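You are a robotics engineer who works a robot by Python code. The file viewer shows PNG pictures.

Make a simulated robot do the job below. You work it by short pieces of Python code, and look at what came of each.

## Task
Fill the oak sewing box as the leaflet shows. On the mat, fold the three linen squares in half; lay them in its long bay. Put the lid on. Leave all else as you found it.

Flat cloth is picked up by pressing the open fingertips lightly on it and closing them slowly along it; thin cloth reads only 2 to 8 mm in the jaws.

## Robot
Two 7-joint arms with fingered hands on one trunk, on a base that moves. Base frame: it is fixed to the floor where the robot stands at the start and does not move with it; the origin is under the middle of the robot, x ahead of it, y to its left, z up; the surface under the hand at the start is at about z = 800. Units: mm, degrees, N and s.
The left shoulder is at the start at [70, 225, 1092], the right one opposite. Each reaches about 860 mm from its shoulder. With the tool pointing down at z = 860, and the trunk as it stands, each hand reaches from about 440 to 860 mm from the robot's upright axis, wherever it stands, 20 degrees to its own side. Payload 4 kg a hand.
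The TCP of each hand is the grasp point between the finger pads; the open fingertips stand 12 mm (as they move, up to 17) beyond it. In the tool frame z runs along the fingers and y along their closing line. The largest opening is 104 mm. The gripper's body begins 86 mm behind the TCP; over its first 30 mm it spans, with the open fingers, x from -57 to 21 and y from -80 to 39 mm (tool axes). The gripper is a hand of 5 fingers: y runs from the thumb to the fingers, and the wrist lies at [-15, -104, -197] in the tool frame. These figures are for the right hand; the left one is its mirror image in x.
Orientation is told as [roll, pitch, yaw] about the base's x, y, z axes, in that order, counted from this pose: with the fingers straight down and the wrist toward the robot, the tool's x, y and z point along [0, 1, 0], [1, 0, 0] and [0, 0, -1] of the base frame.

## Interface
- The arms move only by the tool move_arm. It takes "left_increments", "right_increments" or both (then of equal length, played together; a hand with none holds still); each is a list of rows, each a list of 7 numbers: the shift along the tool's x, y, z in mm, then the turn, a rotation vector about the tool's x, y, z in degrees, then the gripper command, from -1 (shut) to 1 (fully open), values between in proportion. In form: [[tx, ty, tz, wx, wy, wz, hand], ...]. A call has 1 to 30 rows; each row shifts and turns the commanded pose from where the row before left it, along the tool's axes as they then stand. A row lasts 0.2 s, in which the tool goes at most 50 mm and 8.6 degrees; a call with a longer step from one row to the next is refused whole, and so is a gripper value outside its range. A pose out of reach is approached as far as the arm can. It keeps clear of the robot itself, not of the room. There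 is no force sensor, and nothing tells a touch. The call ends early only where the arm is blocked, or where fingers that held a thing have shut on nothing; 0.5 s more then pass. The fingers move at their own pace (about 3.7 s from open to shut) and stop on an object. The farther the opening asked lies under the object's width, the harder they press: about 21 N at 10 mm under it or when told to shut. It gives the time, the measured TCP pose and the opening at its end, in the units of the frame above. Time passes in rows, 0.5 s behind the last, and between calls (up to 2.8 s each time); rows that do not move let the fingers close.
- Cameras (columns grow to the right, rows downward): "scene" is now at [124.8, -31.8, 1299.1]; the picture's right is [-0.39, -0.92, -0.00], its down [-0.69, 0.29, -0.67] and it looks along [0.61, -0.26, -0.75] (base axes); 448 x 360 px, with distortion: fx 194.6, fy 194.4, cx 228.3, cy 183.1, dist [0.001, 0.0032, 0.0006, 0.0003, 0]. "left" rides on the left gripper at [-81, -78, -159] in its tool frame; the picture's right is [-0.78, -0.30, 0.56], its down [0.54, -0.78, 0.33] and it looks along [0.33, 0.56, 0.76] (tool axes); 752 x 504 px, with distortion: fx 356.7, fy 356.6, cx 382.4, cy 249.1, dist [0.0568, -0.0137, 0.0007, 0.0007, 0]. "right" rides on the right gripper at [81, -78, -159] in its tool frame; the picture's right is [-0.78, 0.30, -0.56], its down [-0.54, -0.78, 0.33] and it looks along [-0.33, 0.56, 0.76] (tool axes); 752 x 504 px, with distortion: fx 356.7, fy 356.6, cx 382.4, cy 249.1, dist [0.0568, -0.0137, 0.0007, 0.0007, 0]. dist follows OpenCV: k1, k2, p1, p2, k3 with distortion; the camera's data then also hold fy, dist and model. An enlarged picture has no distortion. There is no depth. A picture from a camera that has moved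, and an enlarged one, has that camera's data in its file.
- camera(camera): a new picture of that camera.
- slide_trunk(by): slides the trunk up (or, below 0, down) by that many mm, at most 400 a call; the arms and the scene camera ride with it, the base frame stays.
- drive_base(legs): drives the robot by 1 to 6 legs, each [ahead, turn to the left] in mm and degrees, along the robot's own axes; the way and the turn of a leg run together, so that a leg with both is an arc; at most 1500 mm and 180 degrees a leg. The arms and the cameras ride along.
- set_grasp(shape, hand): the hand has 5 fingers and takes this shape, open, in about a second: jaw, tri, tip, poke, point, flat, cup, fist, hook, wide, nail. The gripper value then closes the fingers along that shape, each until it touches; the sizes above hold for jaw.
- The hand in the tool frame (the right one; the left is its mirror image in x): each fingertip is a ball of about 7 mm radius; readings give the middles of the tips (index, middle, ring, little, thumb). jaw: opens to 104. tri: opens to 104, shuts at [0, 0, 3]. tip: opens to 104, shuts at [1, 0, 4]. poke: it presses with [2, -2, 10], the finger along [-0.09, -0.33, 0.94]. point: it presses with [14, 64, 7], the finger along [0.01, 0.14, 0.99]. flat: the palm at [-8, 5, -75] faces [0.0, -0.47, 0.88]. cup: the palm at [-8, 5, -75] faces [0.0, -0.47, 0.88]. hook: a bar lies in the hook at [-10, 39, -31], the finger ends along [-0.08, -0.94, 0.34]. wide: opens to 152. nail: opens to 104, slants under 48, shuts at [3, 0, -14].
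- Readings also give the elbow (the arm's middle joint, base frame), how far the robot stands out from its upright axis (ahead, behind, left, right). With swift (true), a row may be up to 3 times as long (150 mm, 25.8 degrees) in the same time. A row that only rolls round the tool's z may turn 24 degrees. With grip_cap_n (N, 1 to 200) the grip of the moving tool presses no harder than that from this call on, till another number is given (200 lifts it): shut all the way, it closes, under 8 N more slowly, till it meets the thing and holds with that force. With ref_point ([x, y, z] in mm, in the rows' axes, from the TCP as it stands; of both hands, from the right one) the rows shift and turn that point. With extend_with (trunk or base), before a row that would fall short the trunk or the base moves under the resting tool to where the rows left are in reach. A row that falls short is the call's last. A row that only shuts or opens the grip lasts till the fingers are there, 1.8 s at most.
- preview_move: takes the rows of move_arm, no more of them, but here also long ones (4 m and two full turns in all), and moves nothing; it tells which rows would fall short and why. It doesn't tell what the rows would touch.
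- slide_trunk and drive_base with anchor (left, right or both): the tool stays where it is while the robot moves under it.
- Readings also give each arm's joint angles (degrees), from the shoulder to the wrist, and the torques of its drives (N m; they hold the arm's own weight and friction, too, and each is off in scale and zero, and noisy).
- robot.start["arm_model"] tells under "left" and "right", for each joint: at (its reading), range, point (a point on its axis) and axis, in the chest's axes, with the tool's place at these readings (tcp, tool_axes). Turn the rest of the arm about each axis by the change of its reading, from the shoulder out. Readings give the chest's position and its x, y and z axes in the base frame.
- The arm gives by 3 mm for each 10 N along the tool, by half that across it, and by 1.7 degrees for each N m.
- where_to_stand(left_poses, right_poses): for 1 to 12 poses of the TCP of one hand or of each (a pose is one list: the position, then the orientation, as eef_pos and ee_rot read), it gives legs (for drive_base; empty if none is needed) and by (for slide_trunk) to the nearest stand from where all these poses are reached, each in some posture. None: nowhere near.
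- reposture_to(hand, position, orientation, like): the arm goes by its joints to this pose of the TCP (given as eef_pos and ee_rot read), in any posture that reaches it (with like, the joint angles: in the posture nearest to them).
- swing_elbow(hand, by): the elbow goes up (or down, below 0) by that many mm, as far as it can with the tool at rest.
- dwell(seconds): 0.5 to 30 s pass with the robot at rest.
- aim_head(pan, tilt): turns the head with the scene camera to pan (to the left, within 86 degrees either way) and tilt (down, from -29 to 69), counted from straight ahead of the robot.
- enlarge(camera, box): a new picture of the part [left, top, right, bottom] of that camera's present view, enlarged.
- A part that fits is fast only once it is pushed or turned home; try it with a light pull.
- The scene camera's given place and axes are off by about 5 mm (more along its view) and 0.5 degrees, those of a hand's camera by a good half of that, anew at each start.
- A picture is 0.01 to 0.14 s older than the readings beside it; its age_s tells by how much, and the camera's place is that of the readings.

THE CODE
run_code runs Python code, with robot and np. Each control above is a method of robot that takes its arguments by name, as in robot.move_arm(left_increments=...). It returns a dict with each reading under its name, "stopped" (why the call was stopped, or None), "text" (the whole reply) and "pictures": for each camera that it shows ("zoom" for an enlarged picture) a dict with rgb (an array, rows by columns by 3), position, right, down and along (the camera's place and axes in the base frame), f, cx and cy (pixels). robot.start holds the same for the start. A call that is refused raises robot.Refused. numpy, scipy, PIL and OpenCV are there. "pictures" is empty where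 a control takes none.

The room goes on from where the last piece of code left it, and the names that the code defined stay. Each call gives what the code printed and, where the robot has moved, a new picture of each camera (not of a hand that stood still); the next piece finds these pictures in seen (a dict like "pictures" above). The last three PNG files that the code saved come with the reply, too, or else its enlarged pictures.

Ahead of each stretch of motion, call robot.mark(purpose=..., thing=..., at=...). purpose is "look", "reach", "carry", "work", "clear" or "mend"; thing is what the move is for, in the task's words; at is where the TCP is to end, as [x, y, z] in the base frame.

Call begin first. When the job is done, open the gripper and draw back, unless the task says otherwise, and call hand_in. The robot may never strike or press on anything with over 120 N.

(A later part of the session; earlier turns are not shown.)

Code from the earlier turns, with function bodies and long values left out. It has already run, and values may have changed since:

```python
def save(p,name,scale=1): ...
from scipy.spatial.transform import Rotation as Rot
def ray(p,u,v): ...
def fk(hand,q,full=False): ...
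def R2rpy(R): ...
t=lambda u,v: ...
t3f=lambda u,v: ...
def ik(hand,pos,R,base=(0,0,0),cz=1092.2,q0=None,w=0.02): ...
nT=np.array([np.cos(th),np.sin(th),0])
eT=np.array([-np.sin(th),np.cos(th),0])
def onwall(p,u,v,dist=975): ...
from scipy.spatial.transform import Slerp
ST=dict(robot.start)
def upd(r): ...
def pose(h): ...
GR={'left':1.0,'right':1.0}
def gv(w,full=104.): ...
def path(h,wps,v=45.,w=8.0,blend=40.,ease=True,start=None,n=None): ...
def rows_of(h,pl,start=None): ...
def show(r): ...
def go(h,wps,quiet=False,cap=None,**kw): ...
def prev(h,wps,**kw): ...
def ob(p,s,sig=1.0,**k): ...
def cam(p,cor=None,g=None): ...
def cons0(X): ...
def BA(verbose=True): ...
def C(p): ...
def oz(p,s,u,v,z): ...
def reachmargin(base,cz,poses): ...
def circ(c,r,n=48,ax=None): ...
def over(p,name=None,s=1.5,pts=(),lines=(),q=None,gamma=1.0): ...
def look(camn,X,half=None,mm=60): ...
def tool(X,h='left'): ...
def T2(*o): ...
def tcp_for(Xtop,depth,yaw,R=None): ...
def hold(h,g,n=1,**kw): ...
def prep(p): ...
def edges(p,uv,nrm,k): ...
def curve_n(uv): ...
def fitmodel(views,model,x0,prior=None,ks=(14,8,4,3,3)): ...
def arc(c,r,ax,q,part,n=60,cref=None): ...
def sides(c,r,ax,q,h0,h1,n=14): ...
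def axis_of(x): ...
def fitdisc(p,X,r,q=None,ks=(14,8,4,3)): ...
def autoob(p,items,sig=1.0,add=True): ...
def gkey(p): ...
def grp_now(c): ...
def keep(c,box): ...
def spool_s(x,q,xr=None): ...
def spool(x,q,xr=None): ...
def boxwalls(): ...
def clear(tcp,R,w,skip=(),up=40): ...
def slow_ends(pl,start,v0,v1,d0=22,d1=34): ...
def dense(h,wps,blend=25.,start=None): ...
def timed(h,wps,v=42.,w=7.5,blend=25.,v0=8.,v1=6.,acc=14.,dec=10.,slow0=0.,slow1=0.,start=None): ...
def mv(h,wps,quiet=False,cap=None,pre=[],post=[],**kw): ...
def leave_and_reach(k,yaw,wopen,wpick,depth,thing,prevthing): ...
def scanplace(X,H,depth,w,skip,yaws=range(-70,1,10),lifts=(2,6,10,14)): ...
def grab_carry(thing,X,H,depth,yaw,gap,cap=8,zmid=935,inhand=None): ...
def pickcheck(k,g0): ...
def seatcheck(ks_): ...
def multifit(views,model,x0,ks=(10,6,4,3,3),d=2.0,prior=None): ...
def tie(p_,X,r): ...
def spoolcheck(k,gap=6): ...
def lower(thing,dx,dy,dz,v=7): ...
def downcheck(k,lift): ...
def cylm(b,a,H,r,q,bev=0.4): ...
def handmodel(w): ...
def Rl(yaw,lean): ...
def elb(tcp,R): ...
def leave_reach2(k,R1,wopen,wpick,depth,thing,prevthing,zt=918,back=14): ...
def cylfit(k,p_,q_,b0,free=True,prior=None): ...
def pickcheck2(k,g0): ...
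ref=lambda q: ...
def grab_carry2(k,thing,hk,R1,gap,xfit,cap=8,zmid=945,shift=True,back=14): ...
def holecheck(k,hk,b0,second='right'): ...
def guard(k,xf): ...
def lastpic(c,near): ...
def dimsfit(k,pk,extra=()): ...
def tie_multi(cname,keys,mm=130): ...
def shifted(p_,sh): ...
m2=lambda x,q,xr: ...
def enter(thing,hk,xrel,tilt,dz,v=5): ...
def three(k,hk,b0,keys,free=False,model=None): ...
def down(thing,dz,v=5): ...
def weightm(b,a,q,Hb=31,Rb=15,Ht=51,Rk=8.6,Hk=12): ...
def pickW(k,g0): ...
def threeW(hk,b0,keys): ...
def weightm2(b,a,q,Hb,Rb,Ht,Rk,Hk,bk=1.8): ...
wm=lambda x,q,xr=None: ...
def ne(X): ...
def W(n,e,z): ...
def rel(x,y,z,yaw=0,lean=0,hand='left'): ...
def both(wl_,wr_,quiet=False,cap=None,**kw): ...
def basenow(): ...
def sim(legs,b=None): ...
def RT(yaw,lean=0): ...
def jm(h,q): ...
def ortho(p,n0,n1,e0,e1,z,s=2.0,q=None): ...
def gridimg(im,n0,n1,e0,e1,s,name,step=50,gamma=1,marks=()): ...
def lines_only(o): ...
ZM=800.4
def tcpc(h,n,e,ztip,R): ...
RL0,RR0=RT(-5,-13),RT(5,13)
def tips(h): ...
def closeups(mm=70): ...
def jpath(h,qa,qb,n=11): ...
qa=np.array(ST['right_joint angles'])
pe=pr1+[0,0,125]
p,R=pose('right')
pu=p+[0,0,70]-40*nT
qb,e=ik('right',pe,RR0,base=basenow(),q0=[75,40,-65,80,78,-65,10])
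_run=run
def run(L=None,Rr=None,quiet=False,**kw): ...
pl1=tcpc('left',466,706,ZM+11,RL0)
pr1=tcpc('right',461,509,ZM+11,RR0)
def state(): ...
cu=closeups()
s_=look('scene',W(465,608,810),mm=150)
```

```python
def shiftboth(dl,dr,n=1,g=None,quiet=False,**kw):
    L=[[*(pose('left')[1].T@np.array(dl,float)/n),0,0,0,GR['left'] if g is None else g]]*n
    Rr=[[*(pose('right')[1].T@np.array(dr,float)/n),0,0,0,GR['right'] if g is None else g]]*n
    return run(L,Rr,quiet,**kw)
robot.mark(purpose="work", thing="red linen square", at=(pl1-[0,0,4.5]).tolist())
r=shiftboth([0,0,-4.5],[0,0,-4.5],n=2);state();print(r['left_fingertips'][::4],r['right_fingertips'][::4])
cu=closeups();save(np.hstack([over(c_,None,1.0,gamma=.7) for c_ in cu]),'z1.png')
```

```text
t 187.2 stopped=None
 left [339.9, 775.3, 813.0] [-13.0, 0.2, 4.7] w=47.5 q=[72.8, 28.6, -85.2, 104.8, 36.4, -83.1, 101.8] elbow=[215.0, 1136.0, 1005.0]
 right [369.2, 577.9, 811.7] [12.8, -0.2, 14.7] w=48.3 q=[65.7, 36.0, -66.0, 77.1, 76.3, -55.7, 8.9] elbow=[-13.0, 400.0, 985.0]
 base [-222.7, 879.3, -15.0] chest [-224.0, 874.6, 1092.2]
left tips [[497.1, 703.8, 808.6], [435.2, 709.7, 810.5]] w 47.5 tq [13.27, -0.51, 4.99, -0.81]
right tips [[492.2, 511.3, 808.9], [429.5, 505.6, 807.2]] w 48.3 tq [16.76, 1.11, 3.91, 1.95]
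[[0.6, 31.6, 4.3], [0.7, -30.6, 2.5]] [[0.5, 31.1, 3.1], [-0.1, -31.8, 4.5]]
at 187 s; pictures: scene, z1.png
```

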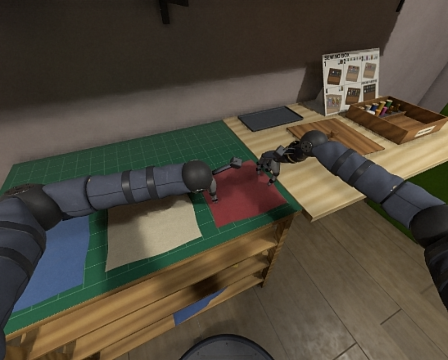

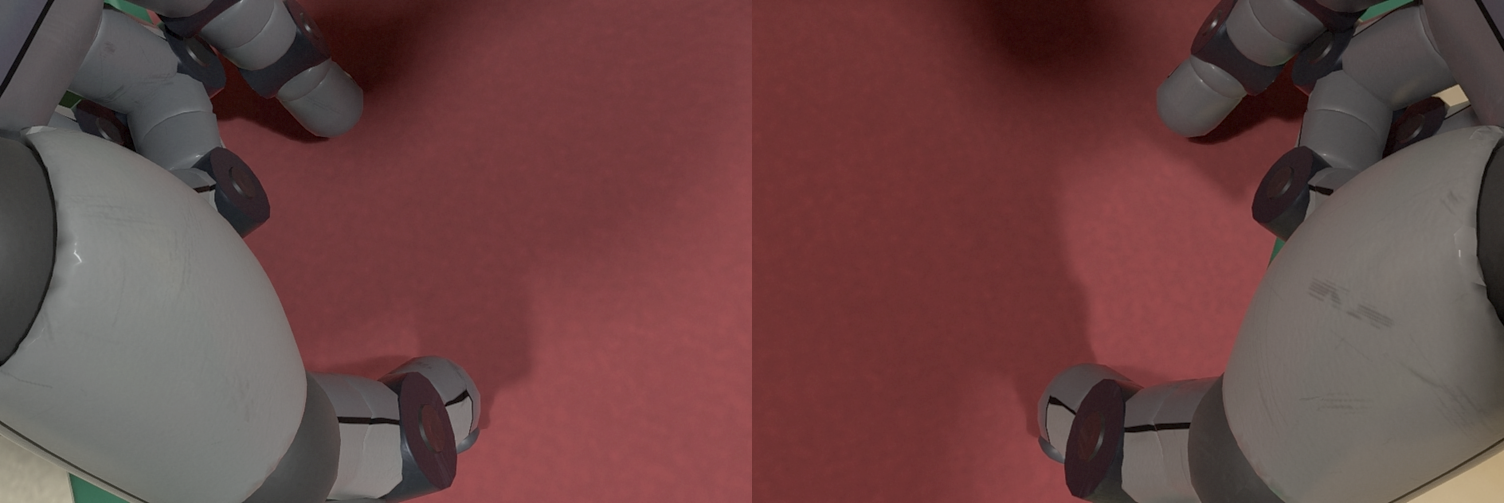

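```python
def closerows(h,w0,move=(0,0,0),step=4.5):
    ws=list(np.arange(w0-step,13,-step));R=pose(h)[1];rows=[];wp=w0
    for w_ in ws+[0]:
        d=R.T@np.array(move,float)*(wp-w_)/w0;wp=w_
        rows.append([*d,0,0,0,gv(w_)])
    return rows+[[0,0,0,0,0,0,-1]]
L=[[0,0,0,0,0,0,gv(48)]]+closerows('left',48);Rr=[[*(pose('right')[1].T@[0,0,-1.5]),0,0,0,gv(48)]]+closerows('right',48)
r=run(L,Rr,grip_cap_n=14);state()
cu=closeups();save(np.hstack([over(c_,None,1.0,gamma=.7) for c_ in cu]),'z1.png')
s_=look('scene',W(465,608,810),mm=170);over(s_,'z2.png',2.5,gamma=.7);
```

```text
t 194.6 stopped=None
 left [339.0, 775.7, 812.1] [-12.9, 0.2, 4.7] w=0.8 q=[72.7, 28.7, -85.3, 104.8, 36.4, -83.1, 101.8] elbow=[215.0, 1136.0, 1005.0]
 right [369.0, 578.6, 811.8] [12.8, -0.3, 14.7] w=0.0 q=[65.6, 36.0, -66.0, 77.2, 76.3, -55.6, 8.9] elbow=[-13.0, 400.0, 985.0]
 base [-222.7, 879.3, -15.0] chest [-224.3, 874.7, 1092.1]
left tips [[469.7, 705.3, 809.2], [460.5, 707.3, 810.6]] w 0.8 tq [14.57, -0.04, 5.47, -1.15]
right tips [[465.5, 510.3, 808.5], [456.3, 508.9, 809.0]] w 0.0 tq [15.65, 1.91, 3.56, 1.68]
at 198 s; pictures: scene, right, left, z1.png, z2.png
```

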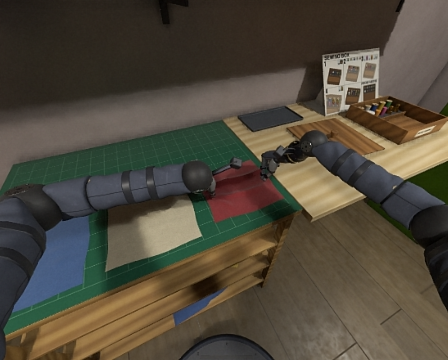

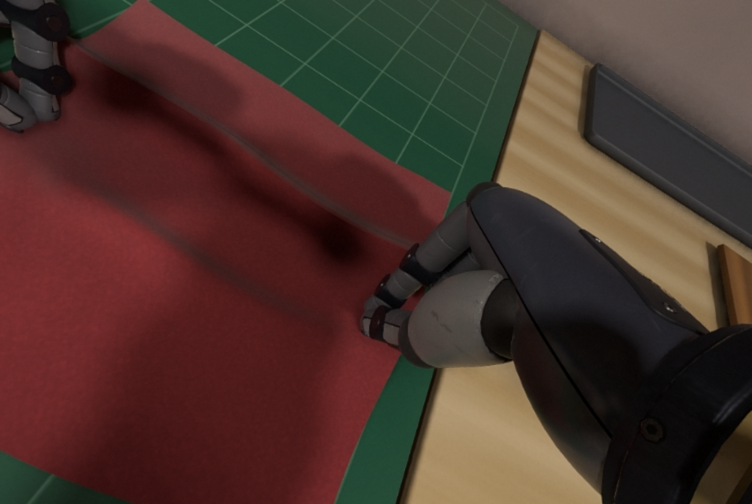

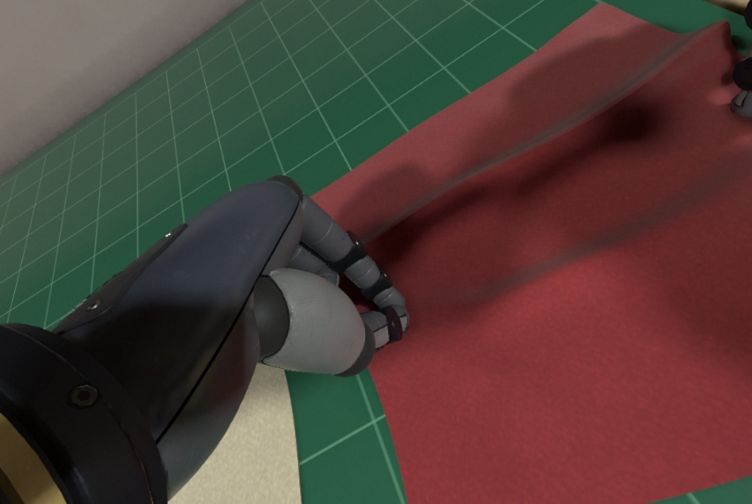

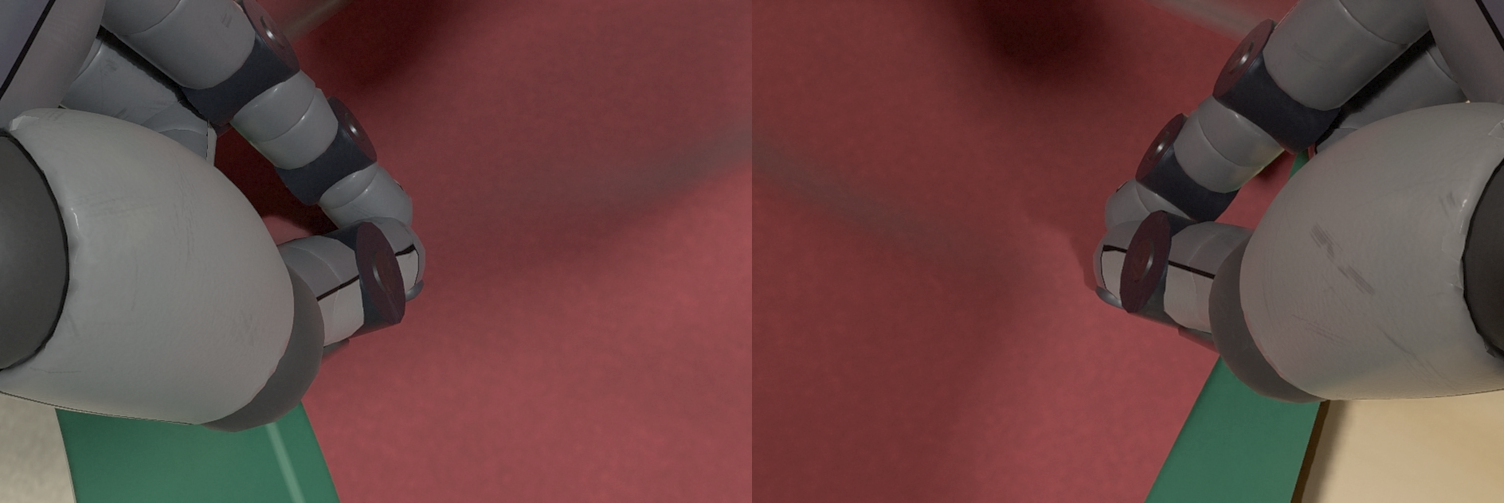

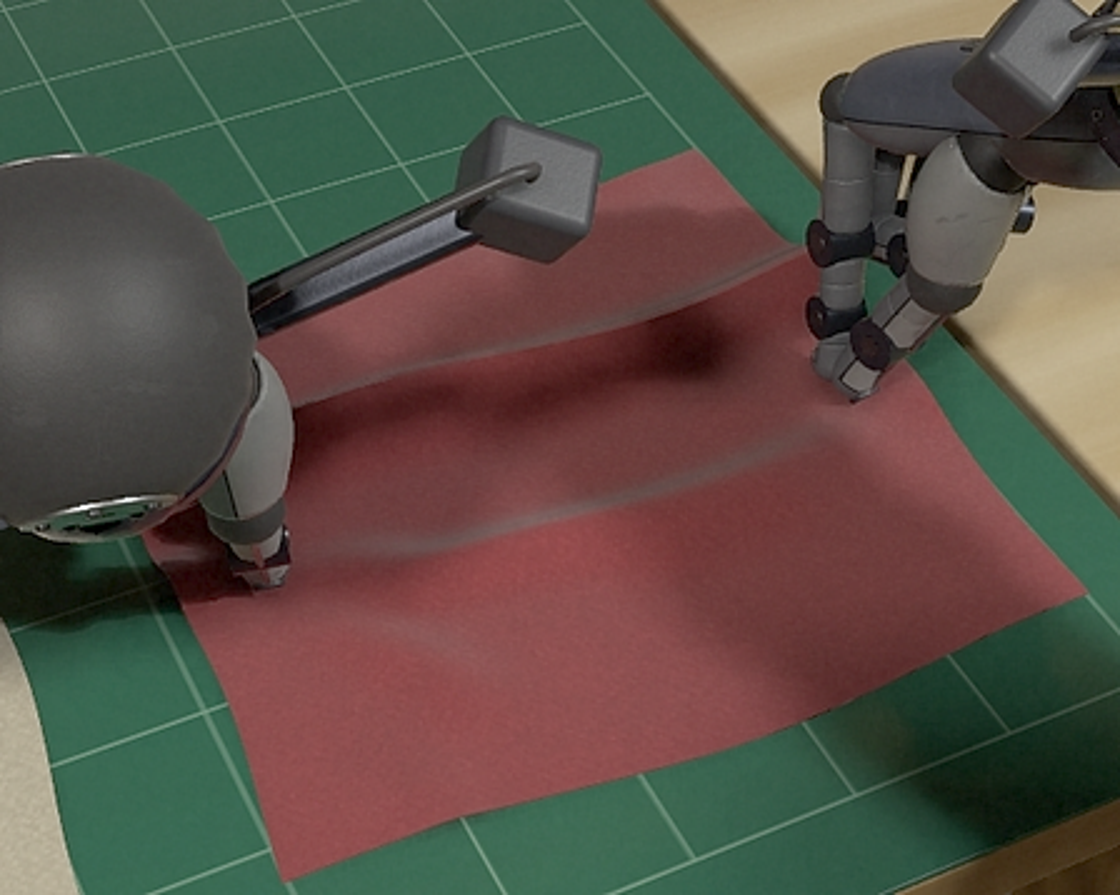

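```python
a_=keep('right',[0,50,126,150]);b_=keep('left',[640,0,752,140])
s1=look('scene',pose('right')[0],mm=40);s2=look('scene',pose('left')[0],mm=40)
save(np.hstack([over(c_,None,1.0,gamma=.6) for c_ in (a_,b_)]),'z1.png');save(np.hstack([over(c_,None,1.7,gamma=.6) for c_ in (s2,s1)]),'z2.png')
box=(280,680,440,830);ms=look('scene',W(470,620,802),mm=230);ml=keep('left',None);mr=keep('right',None)
save(np.hstack([gridimg(ortho(p_,*box,801.5),*box,2,None,gamma=.7) for p_ in(ms,ml,mr)]),'z3.png',0.75)
```

```text
at 204 s; pictures: z1.png, z2.png, z3.png
```

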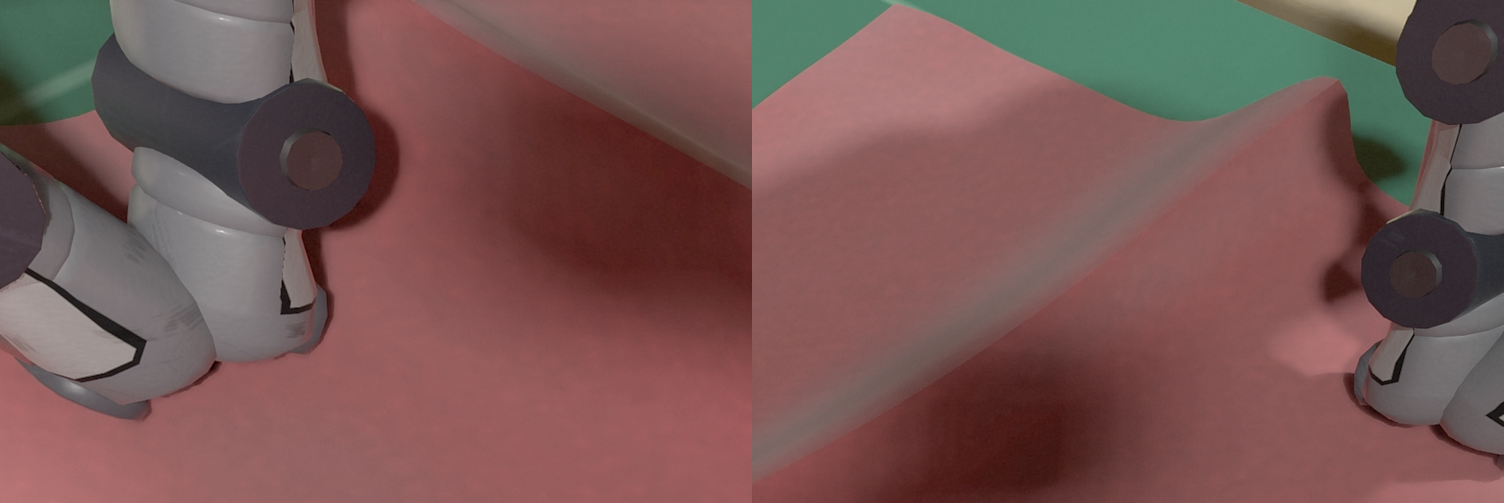

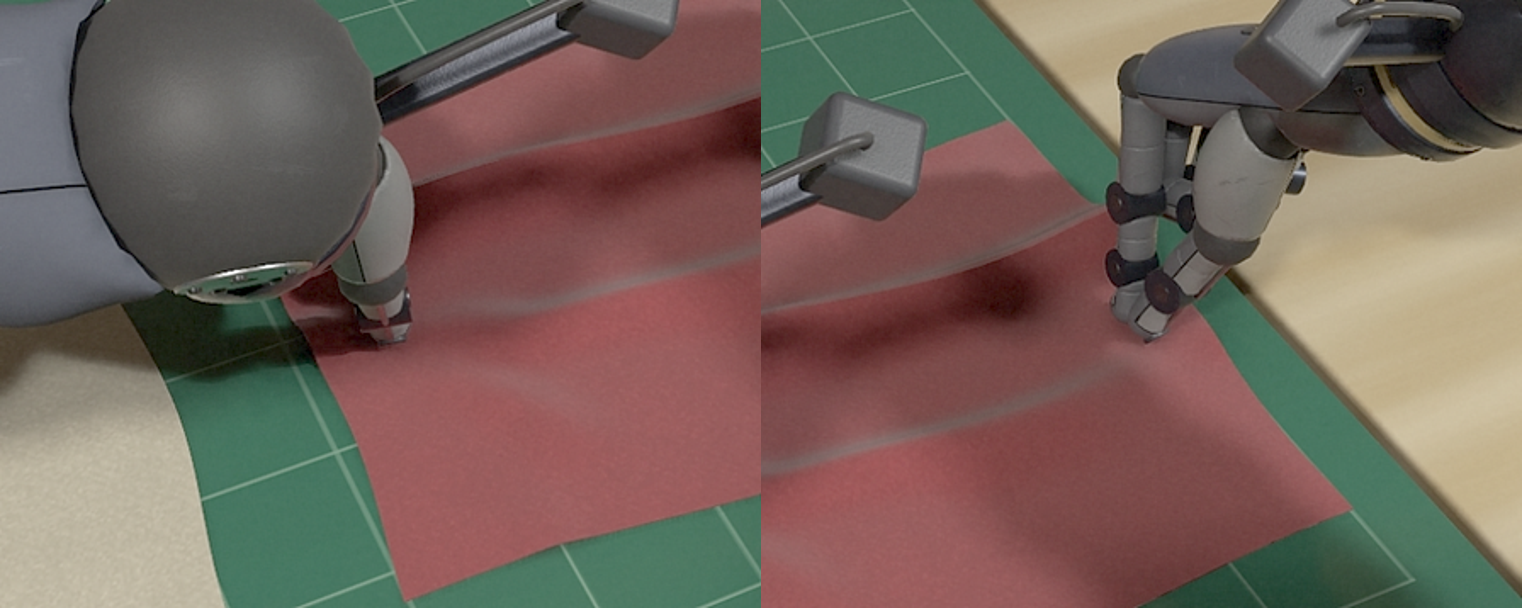

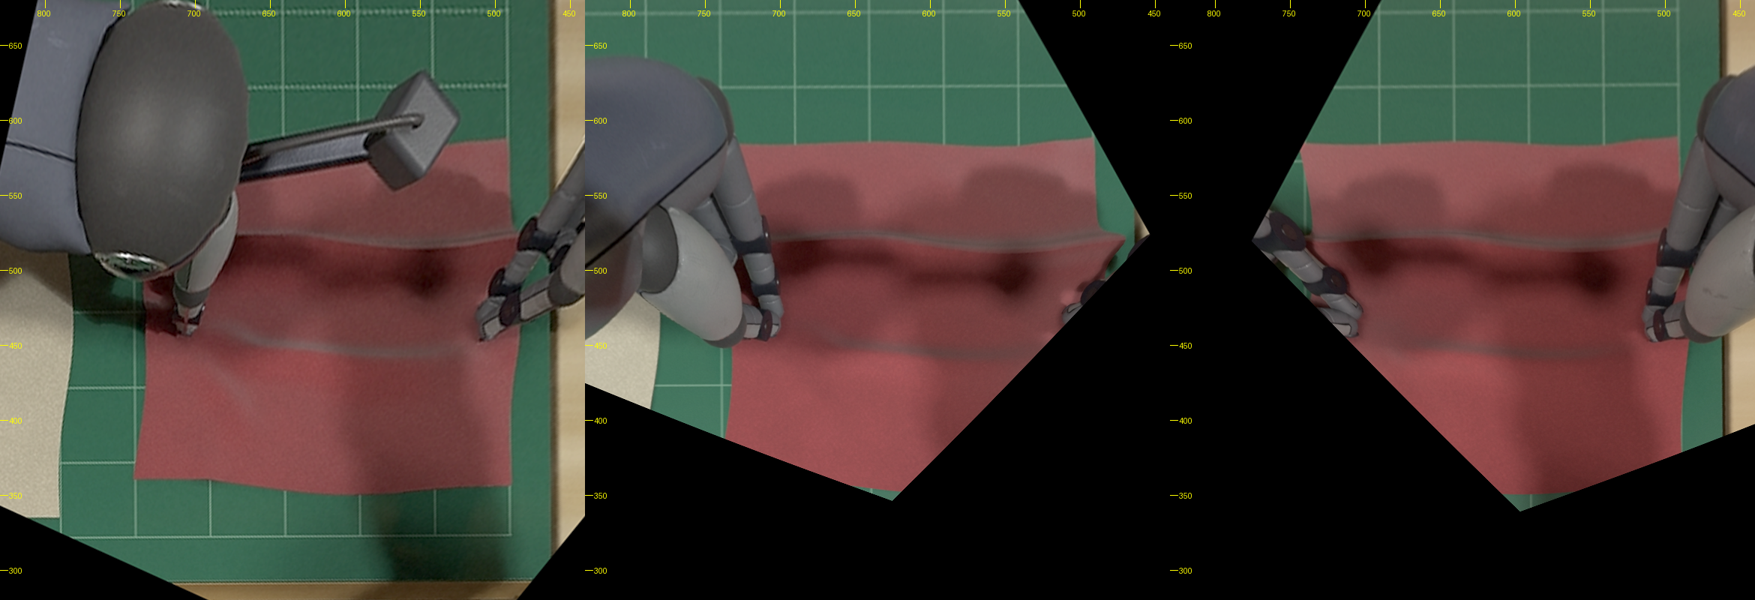

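```python
def on_e(p,u,v,e):
    o,d=ray(C(p),u,v);return ne(o+d*(e-o@eT)/(d@eT))
for uv in [(140,5),(260,62),(380,112),(430,121),(480,115),(530,93),(578,77),(594,95),(598,140),(612,175),(645,203)]:
    print(uv,on_e(b_,*uv,489))
for n_,uv in dict(nailtip=(146,418),idxbot=(245,361),thumbbot=(190,388)).items(): print(n_,on_e(a_,*uv,704.5))
print(tips('left'))
```

```text
(140, 5) [592. 489. 798.]
(260, 62) [562.3 489.  798.8]
(380, 112) [536.9 489.  800.7]
(430, 121) [528.  489.  803.1]
(480, 115) [520.3 489.  807.5]
(530, 93) [514.2 489.  813.8]
(578, 77) [508.4 489.  818.7]
(594, 95) [505.3 489.  817.3]
(598, 140) [502.3 489.  811.8]
(612, 175) [498.4 489.  808.1]
(645, 203) [492.6 489.  806.5]
nailtip [457.8 704.5 800.6]
idxbot [468.7 704.5 800.3]
thumbbot [462.7 704.5 801. ]
[[469.7 705.3 809.2]
 [460.5 707.3 810.6]]
at 204 s; pictures: none, as the robot has not moved
```

```python
def Rx(a): return Rot.from_euler('x',a,degrees=True).as_matrix()
robot.mark(purpose="mend", thing="red linen square", at=(pose('left')[0]+[0,0,10]).tolist())
r=run([[0,0,0,0,0,0,gv(46)]],[[0,0,0,0,0,0,gv(46)]],quiet=True);print(r['left_grip_width'],r['right_grip_width'])
pl2=tcpc('left',465,706,ZM+20,RL0@Rx(1.2));pr2=tcpc('right',461,509,ZM+20,RR0@Rx(1.2))
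L=rows_of('left',path('left',[(pl2,RL0@Rx(1.2))],n=2));Rr=rows_of('right',path('right',[(pr2,RR0@Rx(1.2))],n=2))
r=run(L+[[0,0,0,0,0,0,gv(98)]],Rr+[[0,0,0,0,0,0,gv(98)]]);state();print(r['left_fingertips'][::4],r['right_fingertips'][::4])
def maps(box=(280,680,440,830),z=801.5,name='z3.png',cams=('scene','left','right'),sc=0.75,mm=230):
    P_=[look('scene',W((box[0]+box[1])/2,(box[2]+box[3])/2,z),mm=mm) if c=='scene' else keep(c,None) for c in cams]
    save(np.hstack([gridimg(ortho(p_,*box,z),*box,2,None,gamma=.7) for p_ in P_]),name,sc);return P_
P_=maps();over(P_[0],'z2.png',2.5,gamma=.7);
```

```text
40.8 42.1
t 208.2 stopped=None
 left [339.1, 774.8, 821.3] [-13.1, 1.3, 4.5] w=95.9 q=[73.4, 28.8, -84.1, 104.9, 38.6, -83.7, 100.7] elbow=[216.0, 1136.0, 1009.0]
 right [368.8, 577.6, 821.3] [13.1, 1.1, 15.1] w=94.5 q=[67.0, 35.5, -65.7, 76.5, 77.5, -58.2, 8.5] elbow=[-9.0, 401.0, 991.0]
 base [-222.7, 879.3, -15.0] chest [-223.3, 874.4, 1092.1]
left tips [[520.1, 701.0, 817.6], [407.8, 710.5, 820.7]] w 95.9 tq [15.35, -1.42, 6.73, -0.67]
right tips [[512.7, 514.0, 816.1], [404.3, 502.0, 820.5]] w 94.5 tq [17.04, 1.45, 4.54, 2.17]
[[0.0, 55.7, 2.5], [-0.8, -57.1, 2.1]] [[0.9, 52.4, 4.5], [-0.3, -56.8, 1.9]]
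at 208 s; pictures: scene, right, left, z3.png, z2.png
```

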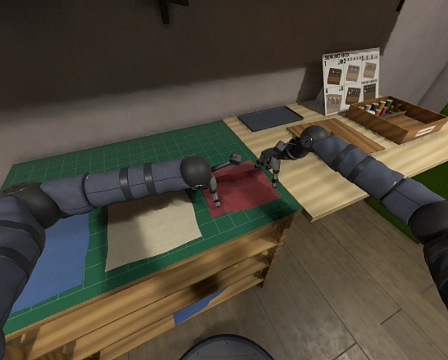

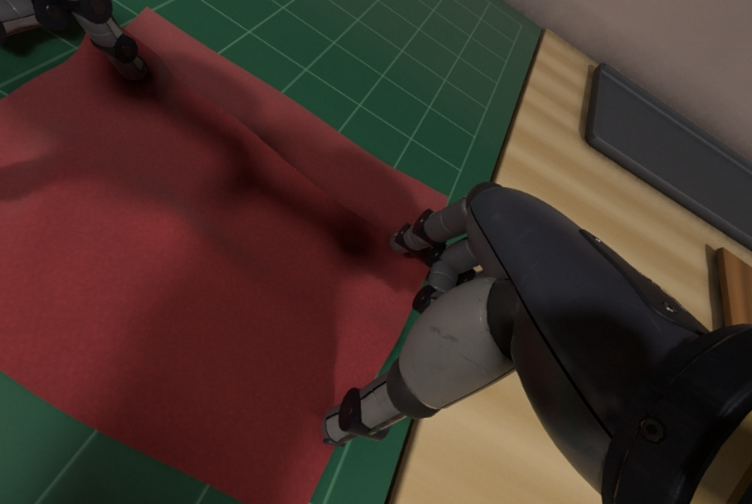

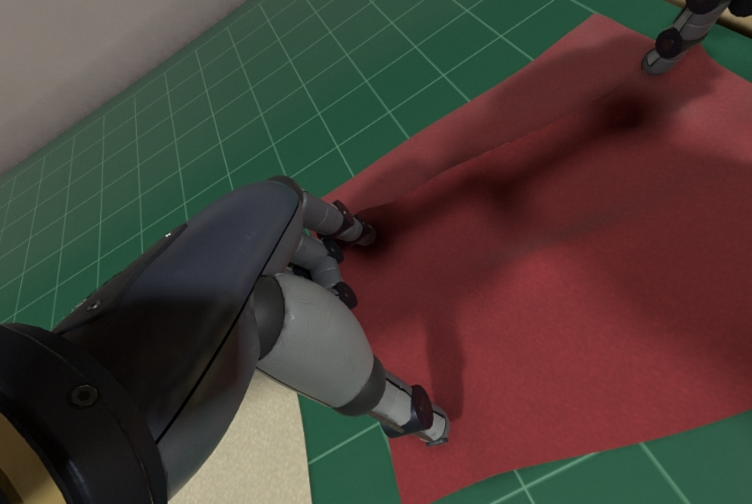

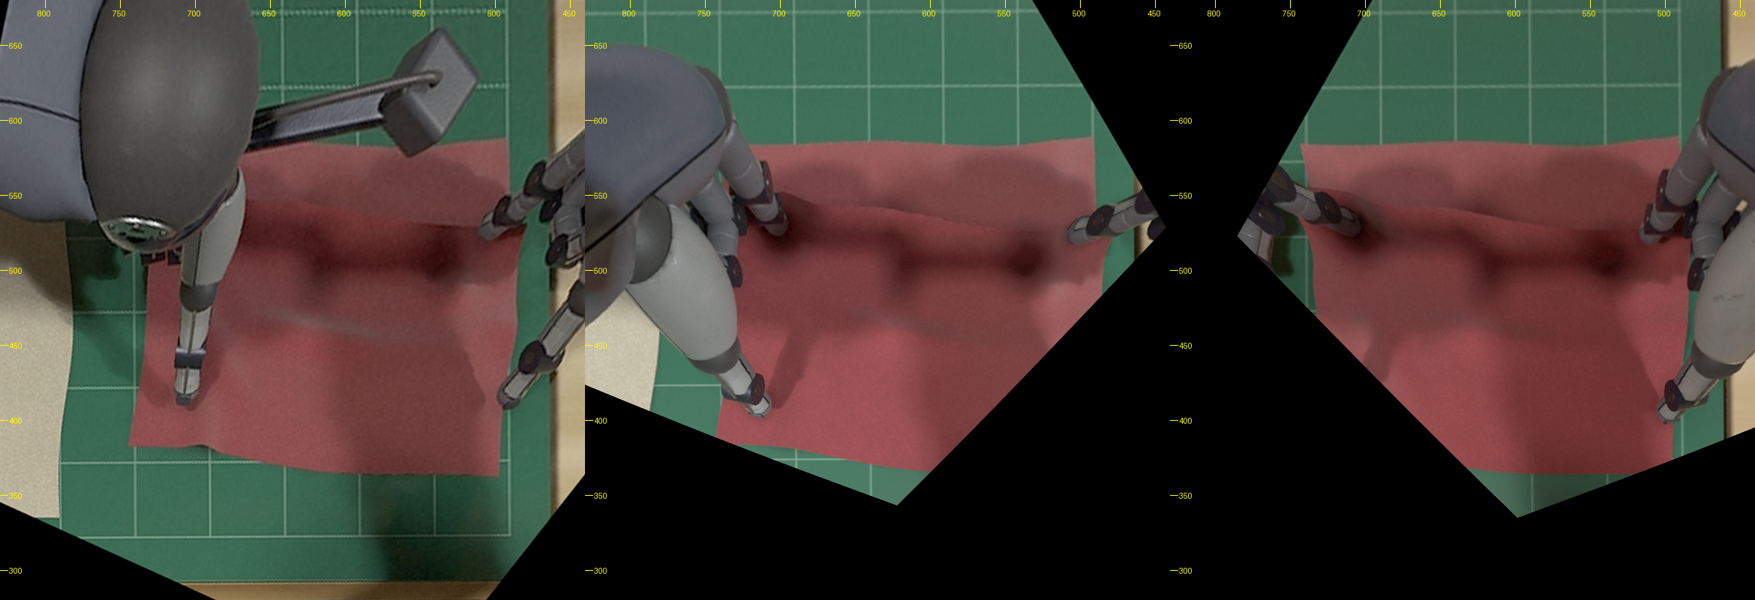

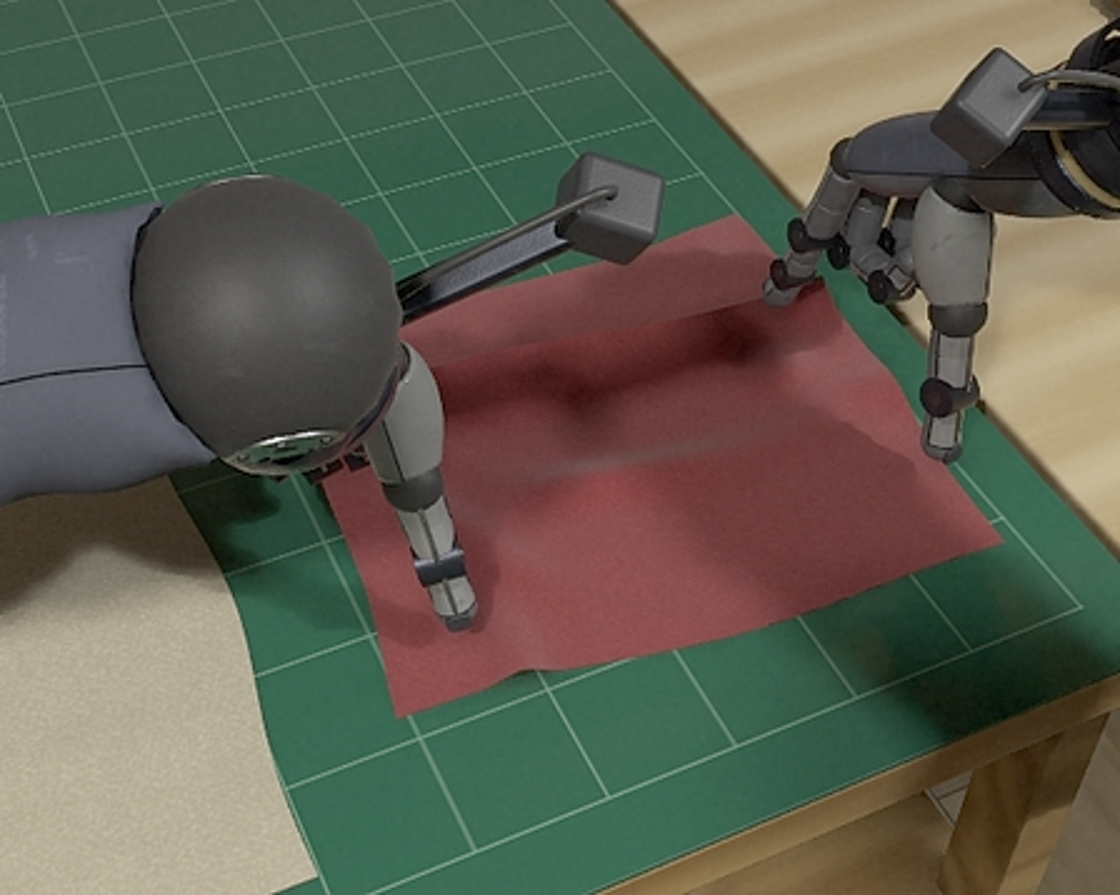

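```python
def tool_for_thumb(h,n,e,z,R):
    th=np.array(ST[h+'_fingertips'][4]);return W(n,e,z)-R@th
RLd,RRd=RL0@Rx(-5),RR0@Rx(-5)
a1=tool_for_thumb('left',410,708,ZM+8.0,RLd);b1=tool_for_thumb('right',404,512,ZM+7.0,RRd)
a2=a1-45*nT;b2=b1-31*nT
robot.mark(purpose="mend", thing="red linen square", at=a2.tolist())
def seq(h,wps):
    st=pose(h);pl=[];g=GR[h]
    for p,R,n,*gg in wps:
        s0=(pl[-1][0],pl[-1][1]) if pl else st
        g1=gg[0] if gg else g;sl=Slerp([0,1],Rot.from_matrix([s0[1],R]))
        for i in range(1,n+1): pl.append((s0[0]+(np.array(p)-s0[0])*i/n,sl(i/n).as_matrix(),g+(g1-g)*i/n))
        g=g1
    return rows_of(h,pl)
r=run(seq('left',[(a1+[0,0,4],RLd,2),(a1,RLd,2),(a2,RLd,7)]),seq('right',[(b1+[0,0,4],RRd,2),(b1,RRd,2),(b2,RRd,7)]));state();print(a2,b2)
P_=maps();over(P_[0],'z2.png',2.5,gamma=.7);
```

```text
t 211.6 stopped=None
 left [295.7, 767.1, 815.5] [-13.0, -4.5, 5.6] w=91.8 q=[71.7, 26.1, -87.8, 113.2, 29.4, -92.1, 109.8] elbow=[215.0, 1122.0, 996.0]
 right [336.0, 581.9, 814.6] [13.1, -4.5, 13.7] w=95.6 q=[62.3, 43.6, -66.2, 90.1, 72.3, -50.4, 16.3] elbow=[-51.0, 374.0, 981.0]
 base [-222.7, 879.3, -15.0] chest [-223.7, 874.5, 1091.0]
left tips [[476.3, 701.8, 817.4], [366.9, 708.7, 809.9]] w 91.8 tq [14.95, -0.68, 5.98, -0.86]
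right tips [[481.5, 522.5, 814.5], [374.0, 513.7, 807.2]] w 95.6 tq [16.03, 1.67, 4.19, 2.15]
[296.8 766.4 815.1] [336.3 580.6 814.1]
at 213 s; pictures: scene, right, left, z3.png, z2.png
```

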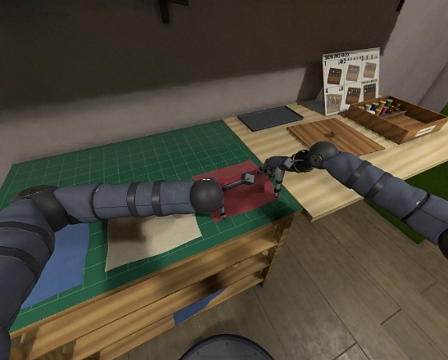

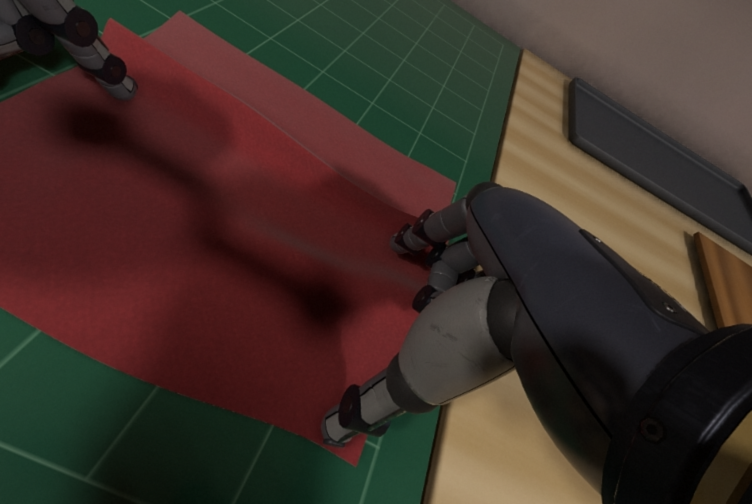

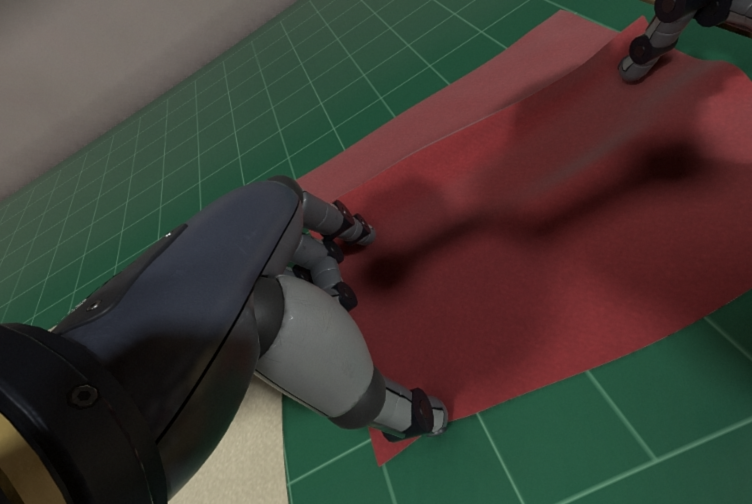

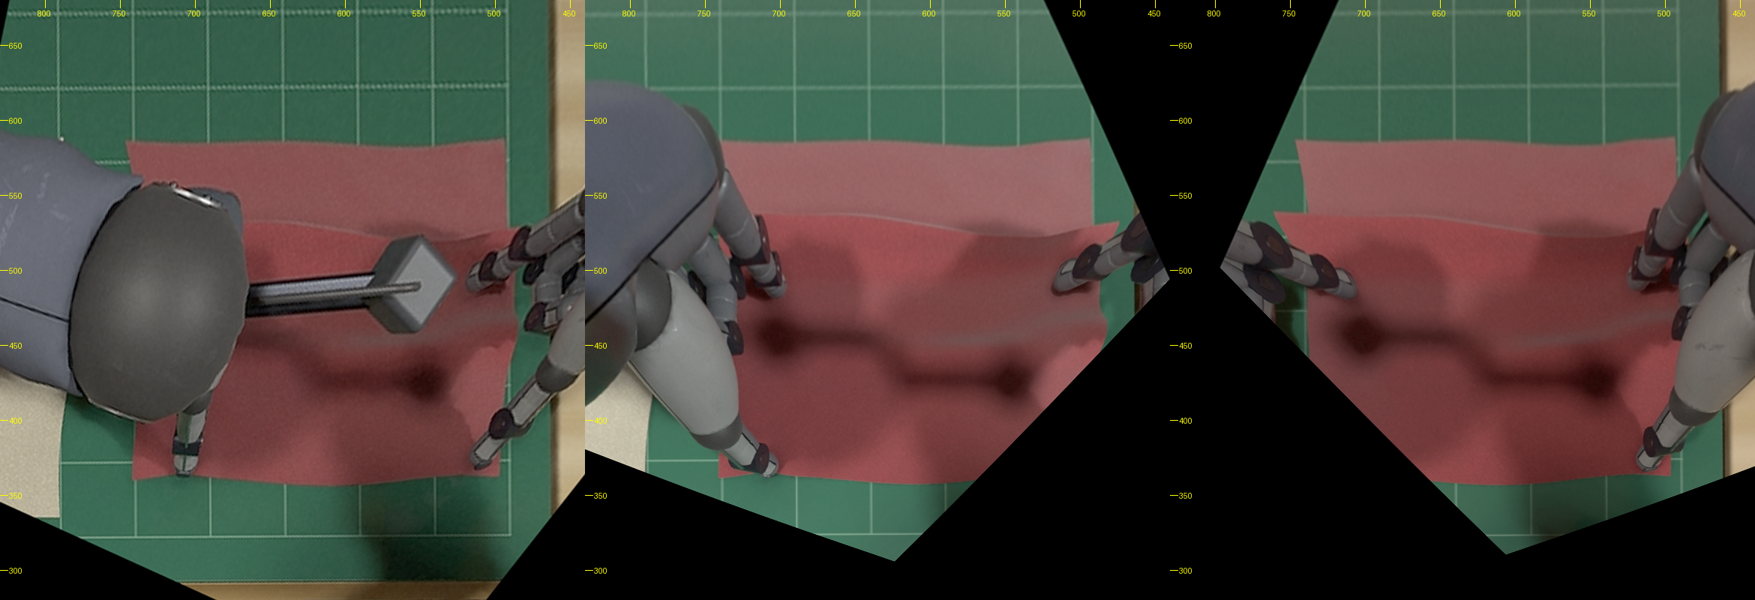

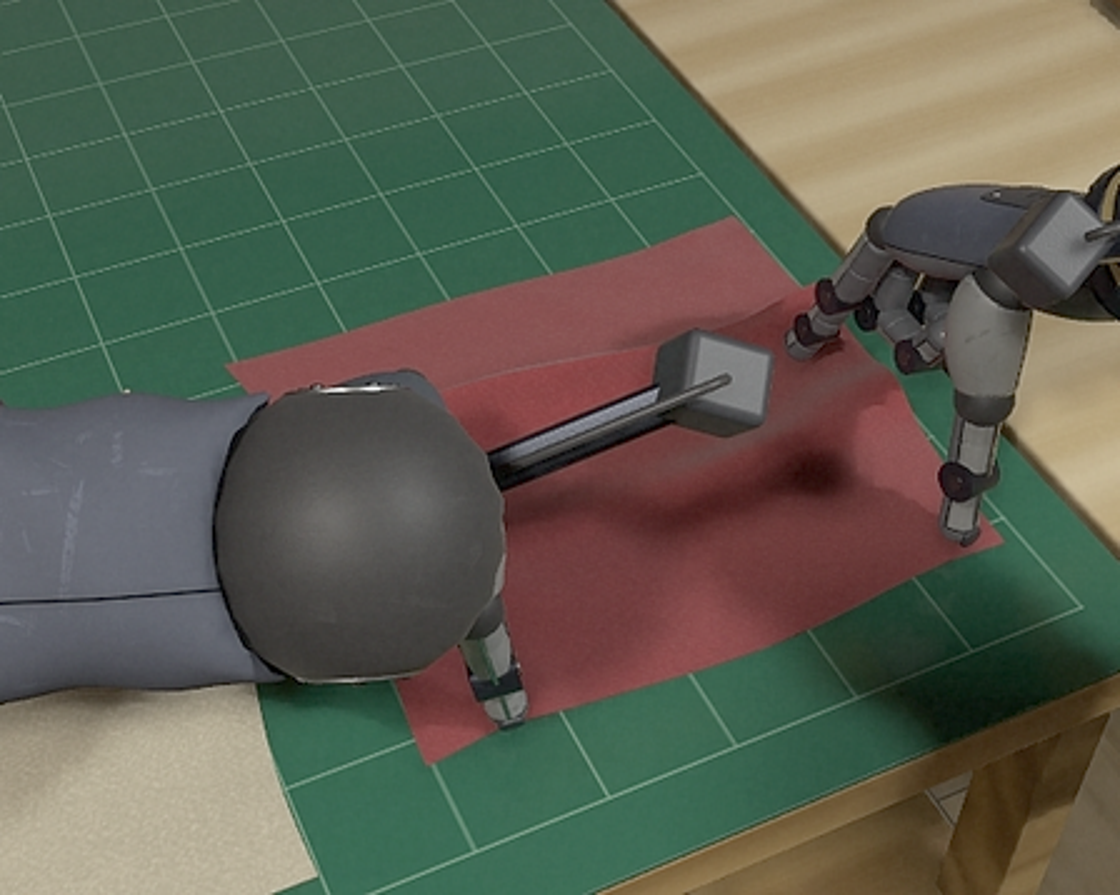

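```python
a_=keep('right',[60,0,210,100]);b_=keep('left',[600,0,752,102])
s1=look('scene',W(374,514,805),mm=30);s2=look('right',W(374,514,805),mm=30)
save(np.hstack([over(c_,None,1.0,gamma=.7) for c_ in (a_,b_)]),'z1.png');over(s1,'z2.png',1.7,gamma=.6);over(s2,'z3.png',1.0,gamma=.6);
```

```text
at 217 s; pictures: z1.png, z2.png, z3.png
```

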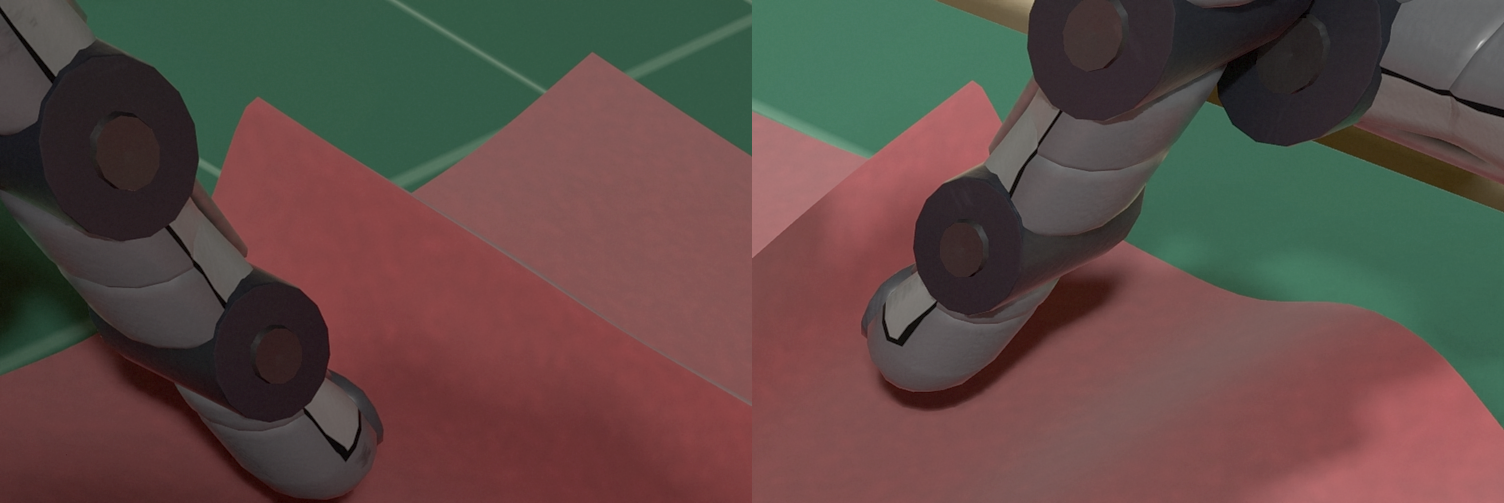

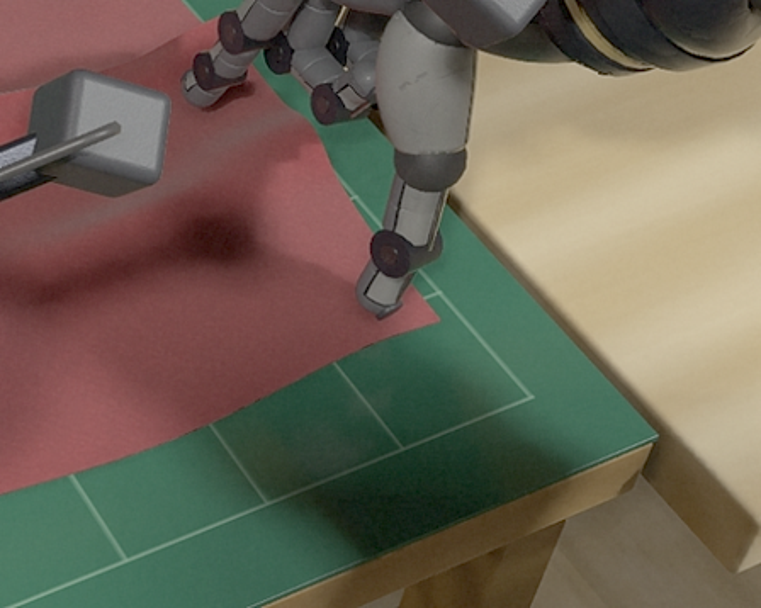

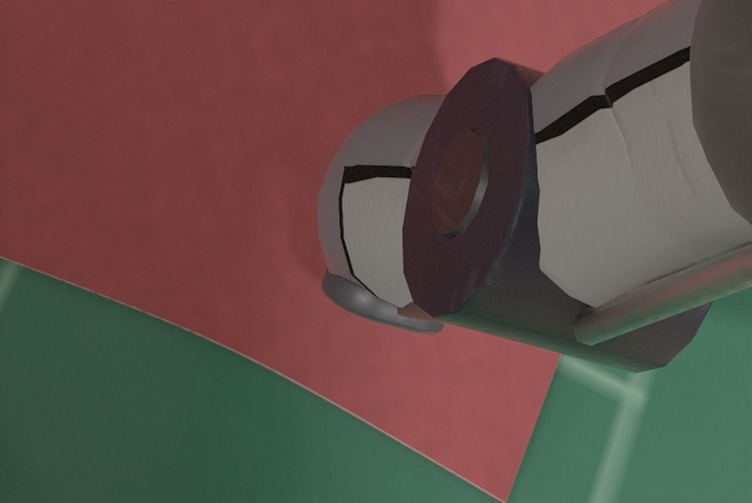

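```python
def ytip(which,w): return np.array([0,-(w/2+7.3),3.0]) if which=='thumb' else np.array([0,w/2+7.0,3.6])
def pinch_pose(R0_,pitch,anchor,A,w,zt):
    """TCP so that the anchor fingertip stands over A=(n,e); zt is the TCP height"""
    R=R0_@Rx(pitch);t=R@(ytip(anchor,w) if anchor!='mid' else np.array([0,0,3.3]));p=W(A[0],A[1],0)-t;p[2]=zt;return p,R
def pinch_rows(h,R0_,anchor,A,w0,w1,zt,p0,p1,wfull,start=None,step=4.5):
    n=max(1,int(np.ceil((w0-w1)/step)));pl=[]
    for i in range(1,n+1):
        w_=w0+(w1-w0)*i/n;p,R=pinch_pose(R0_,p0+(p1-p0)*(1-w_/wfull),anchor,A,w_,zt)
        pl.append((p,R,gv(w_) if w_>12.5 else -1))
    return rows_of(h,pl,start=start if start is not None else pinch_pose(R0_,p0+(p1-p0)*(1-w0/wfull),anchor,A,w0,zt))
ZL,ZR_=810.0,808.6
AL,AR=(335,721),(336,515)
a1,Ra=pinch_pose(RL0,2.5,'thumb',AL,60,ZL);b1,Rb_=pinch_pose(RR0,2.5,'thumb',AR,60,ZR_)
robot.mark(purpose="reach", thing="red linen square", at=a1.tolist())
pl,Rl_c=pose('left');pr,Rr_c=pose('right');GR['left']=GR['right']=gv(60)
r=run(seq('left',[(pl+[0,0,12],Rl_c,1),(a1+[0,0,14],Ra,6),(a1+[0,0,4],Ra,2),(a1,Ra,2)]),seq('right',[(pr+[0,0,12],Rr_c,1),(b1+[0,0,14],Rb_,6),(b1+[0,0,4],Rb_,2),(b1,Rb_,2)]));state();print(a1,b1)
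cu=closeups();save(np.hstack([over(c_,None,1.0,gamma=.7) for c_ in cu]),'z1.png')
```

```text
t 220.3 stopped=None
 left [246.8, 769.9, 813.3] [-13.3, 1.3, 4.2] w=58.9 q=[69.8, 26.5, -86.0, 119.0, 33.9, -95.1, 111.8] elbow=[212.0, 1125.0, 988.0]
 right [281.2, 574.0, 811.9] [12.9, 1.3, 15.1] w=58.1 q=[61.3, 49.4, -66.2, 98.2, 74.1, -56.1, 18.2] elbow=[-78.0, 356.0, 989.0]
 base [-222.7, 879.3, -15.0] chest [-224.8, 874.9, 1091.7]
left tips [[410.5, 713.2, 808.3], [335.2, 720.3, 810.9]] w 58.9 tq [10.91, -1.59, 3.28, -0.48]
right tips [[410.5, 523.3, 807.2], [336.5, 515.1, 809.7]] w 58.1 tq [11.34, 2.78, 2.73, 1.85]
[246.  770.5 810. ] [280.7 573.4 808.6]
at 220 s; pictures: scene, right, left, z1.png
```

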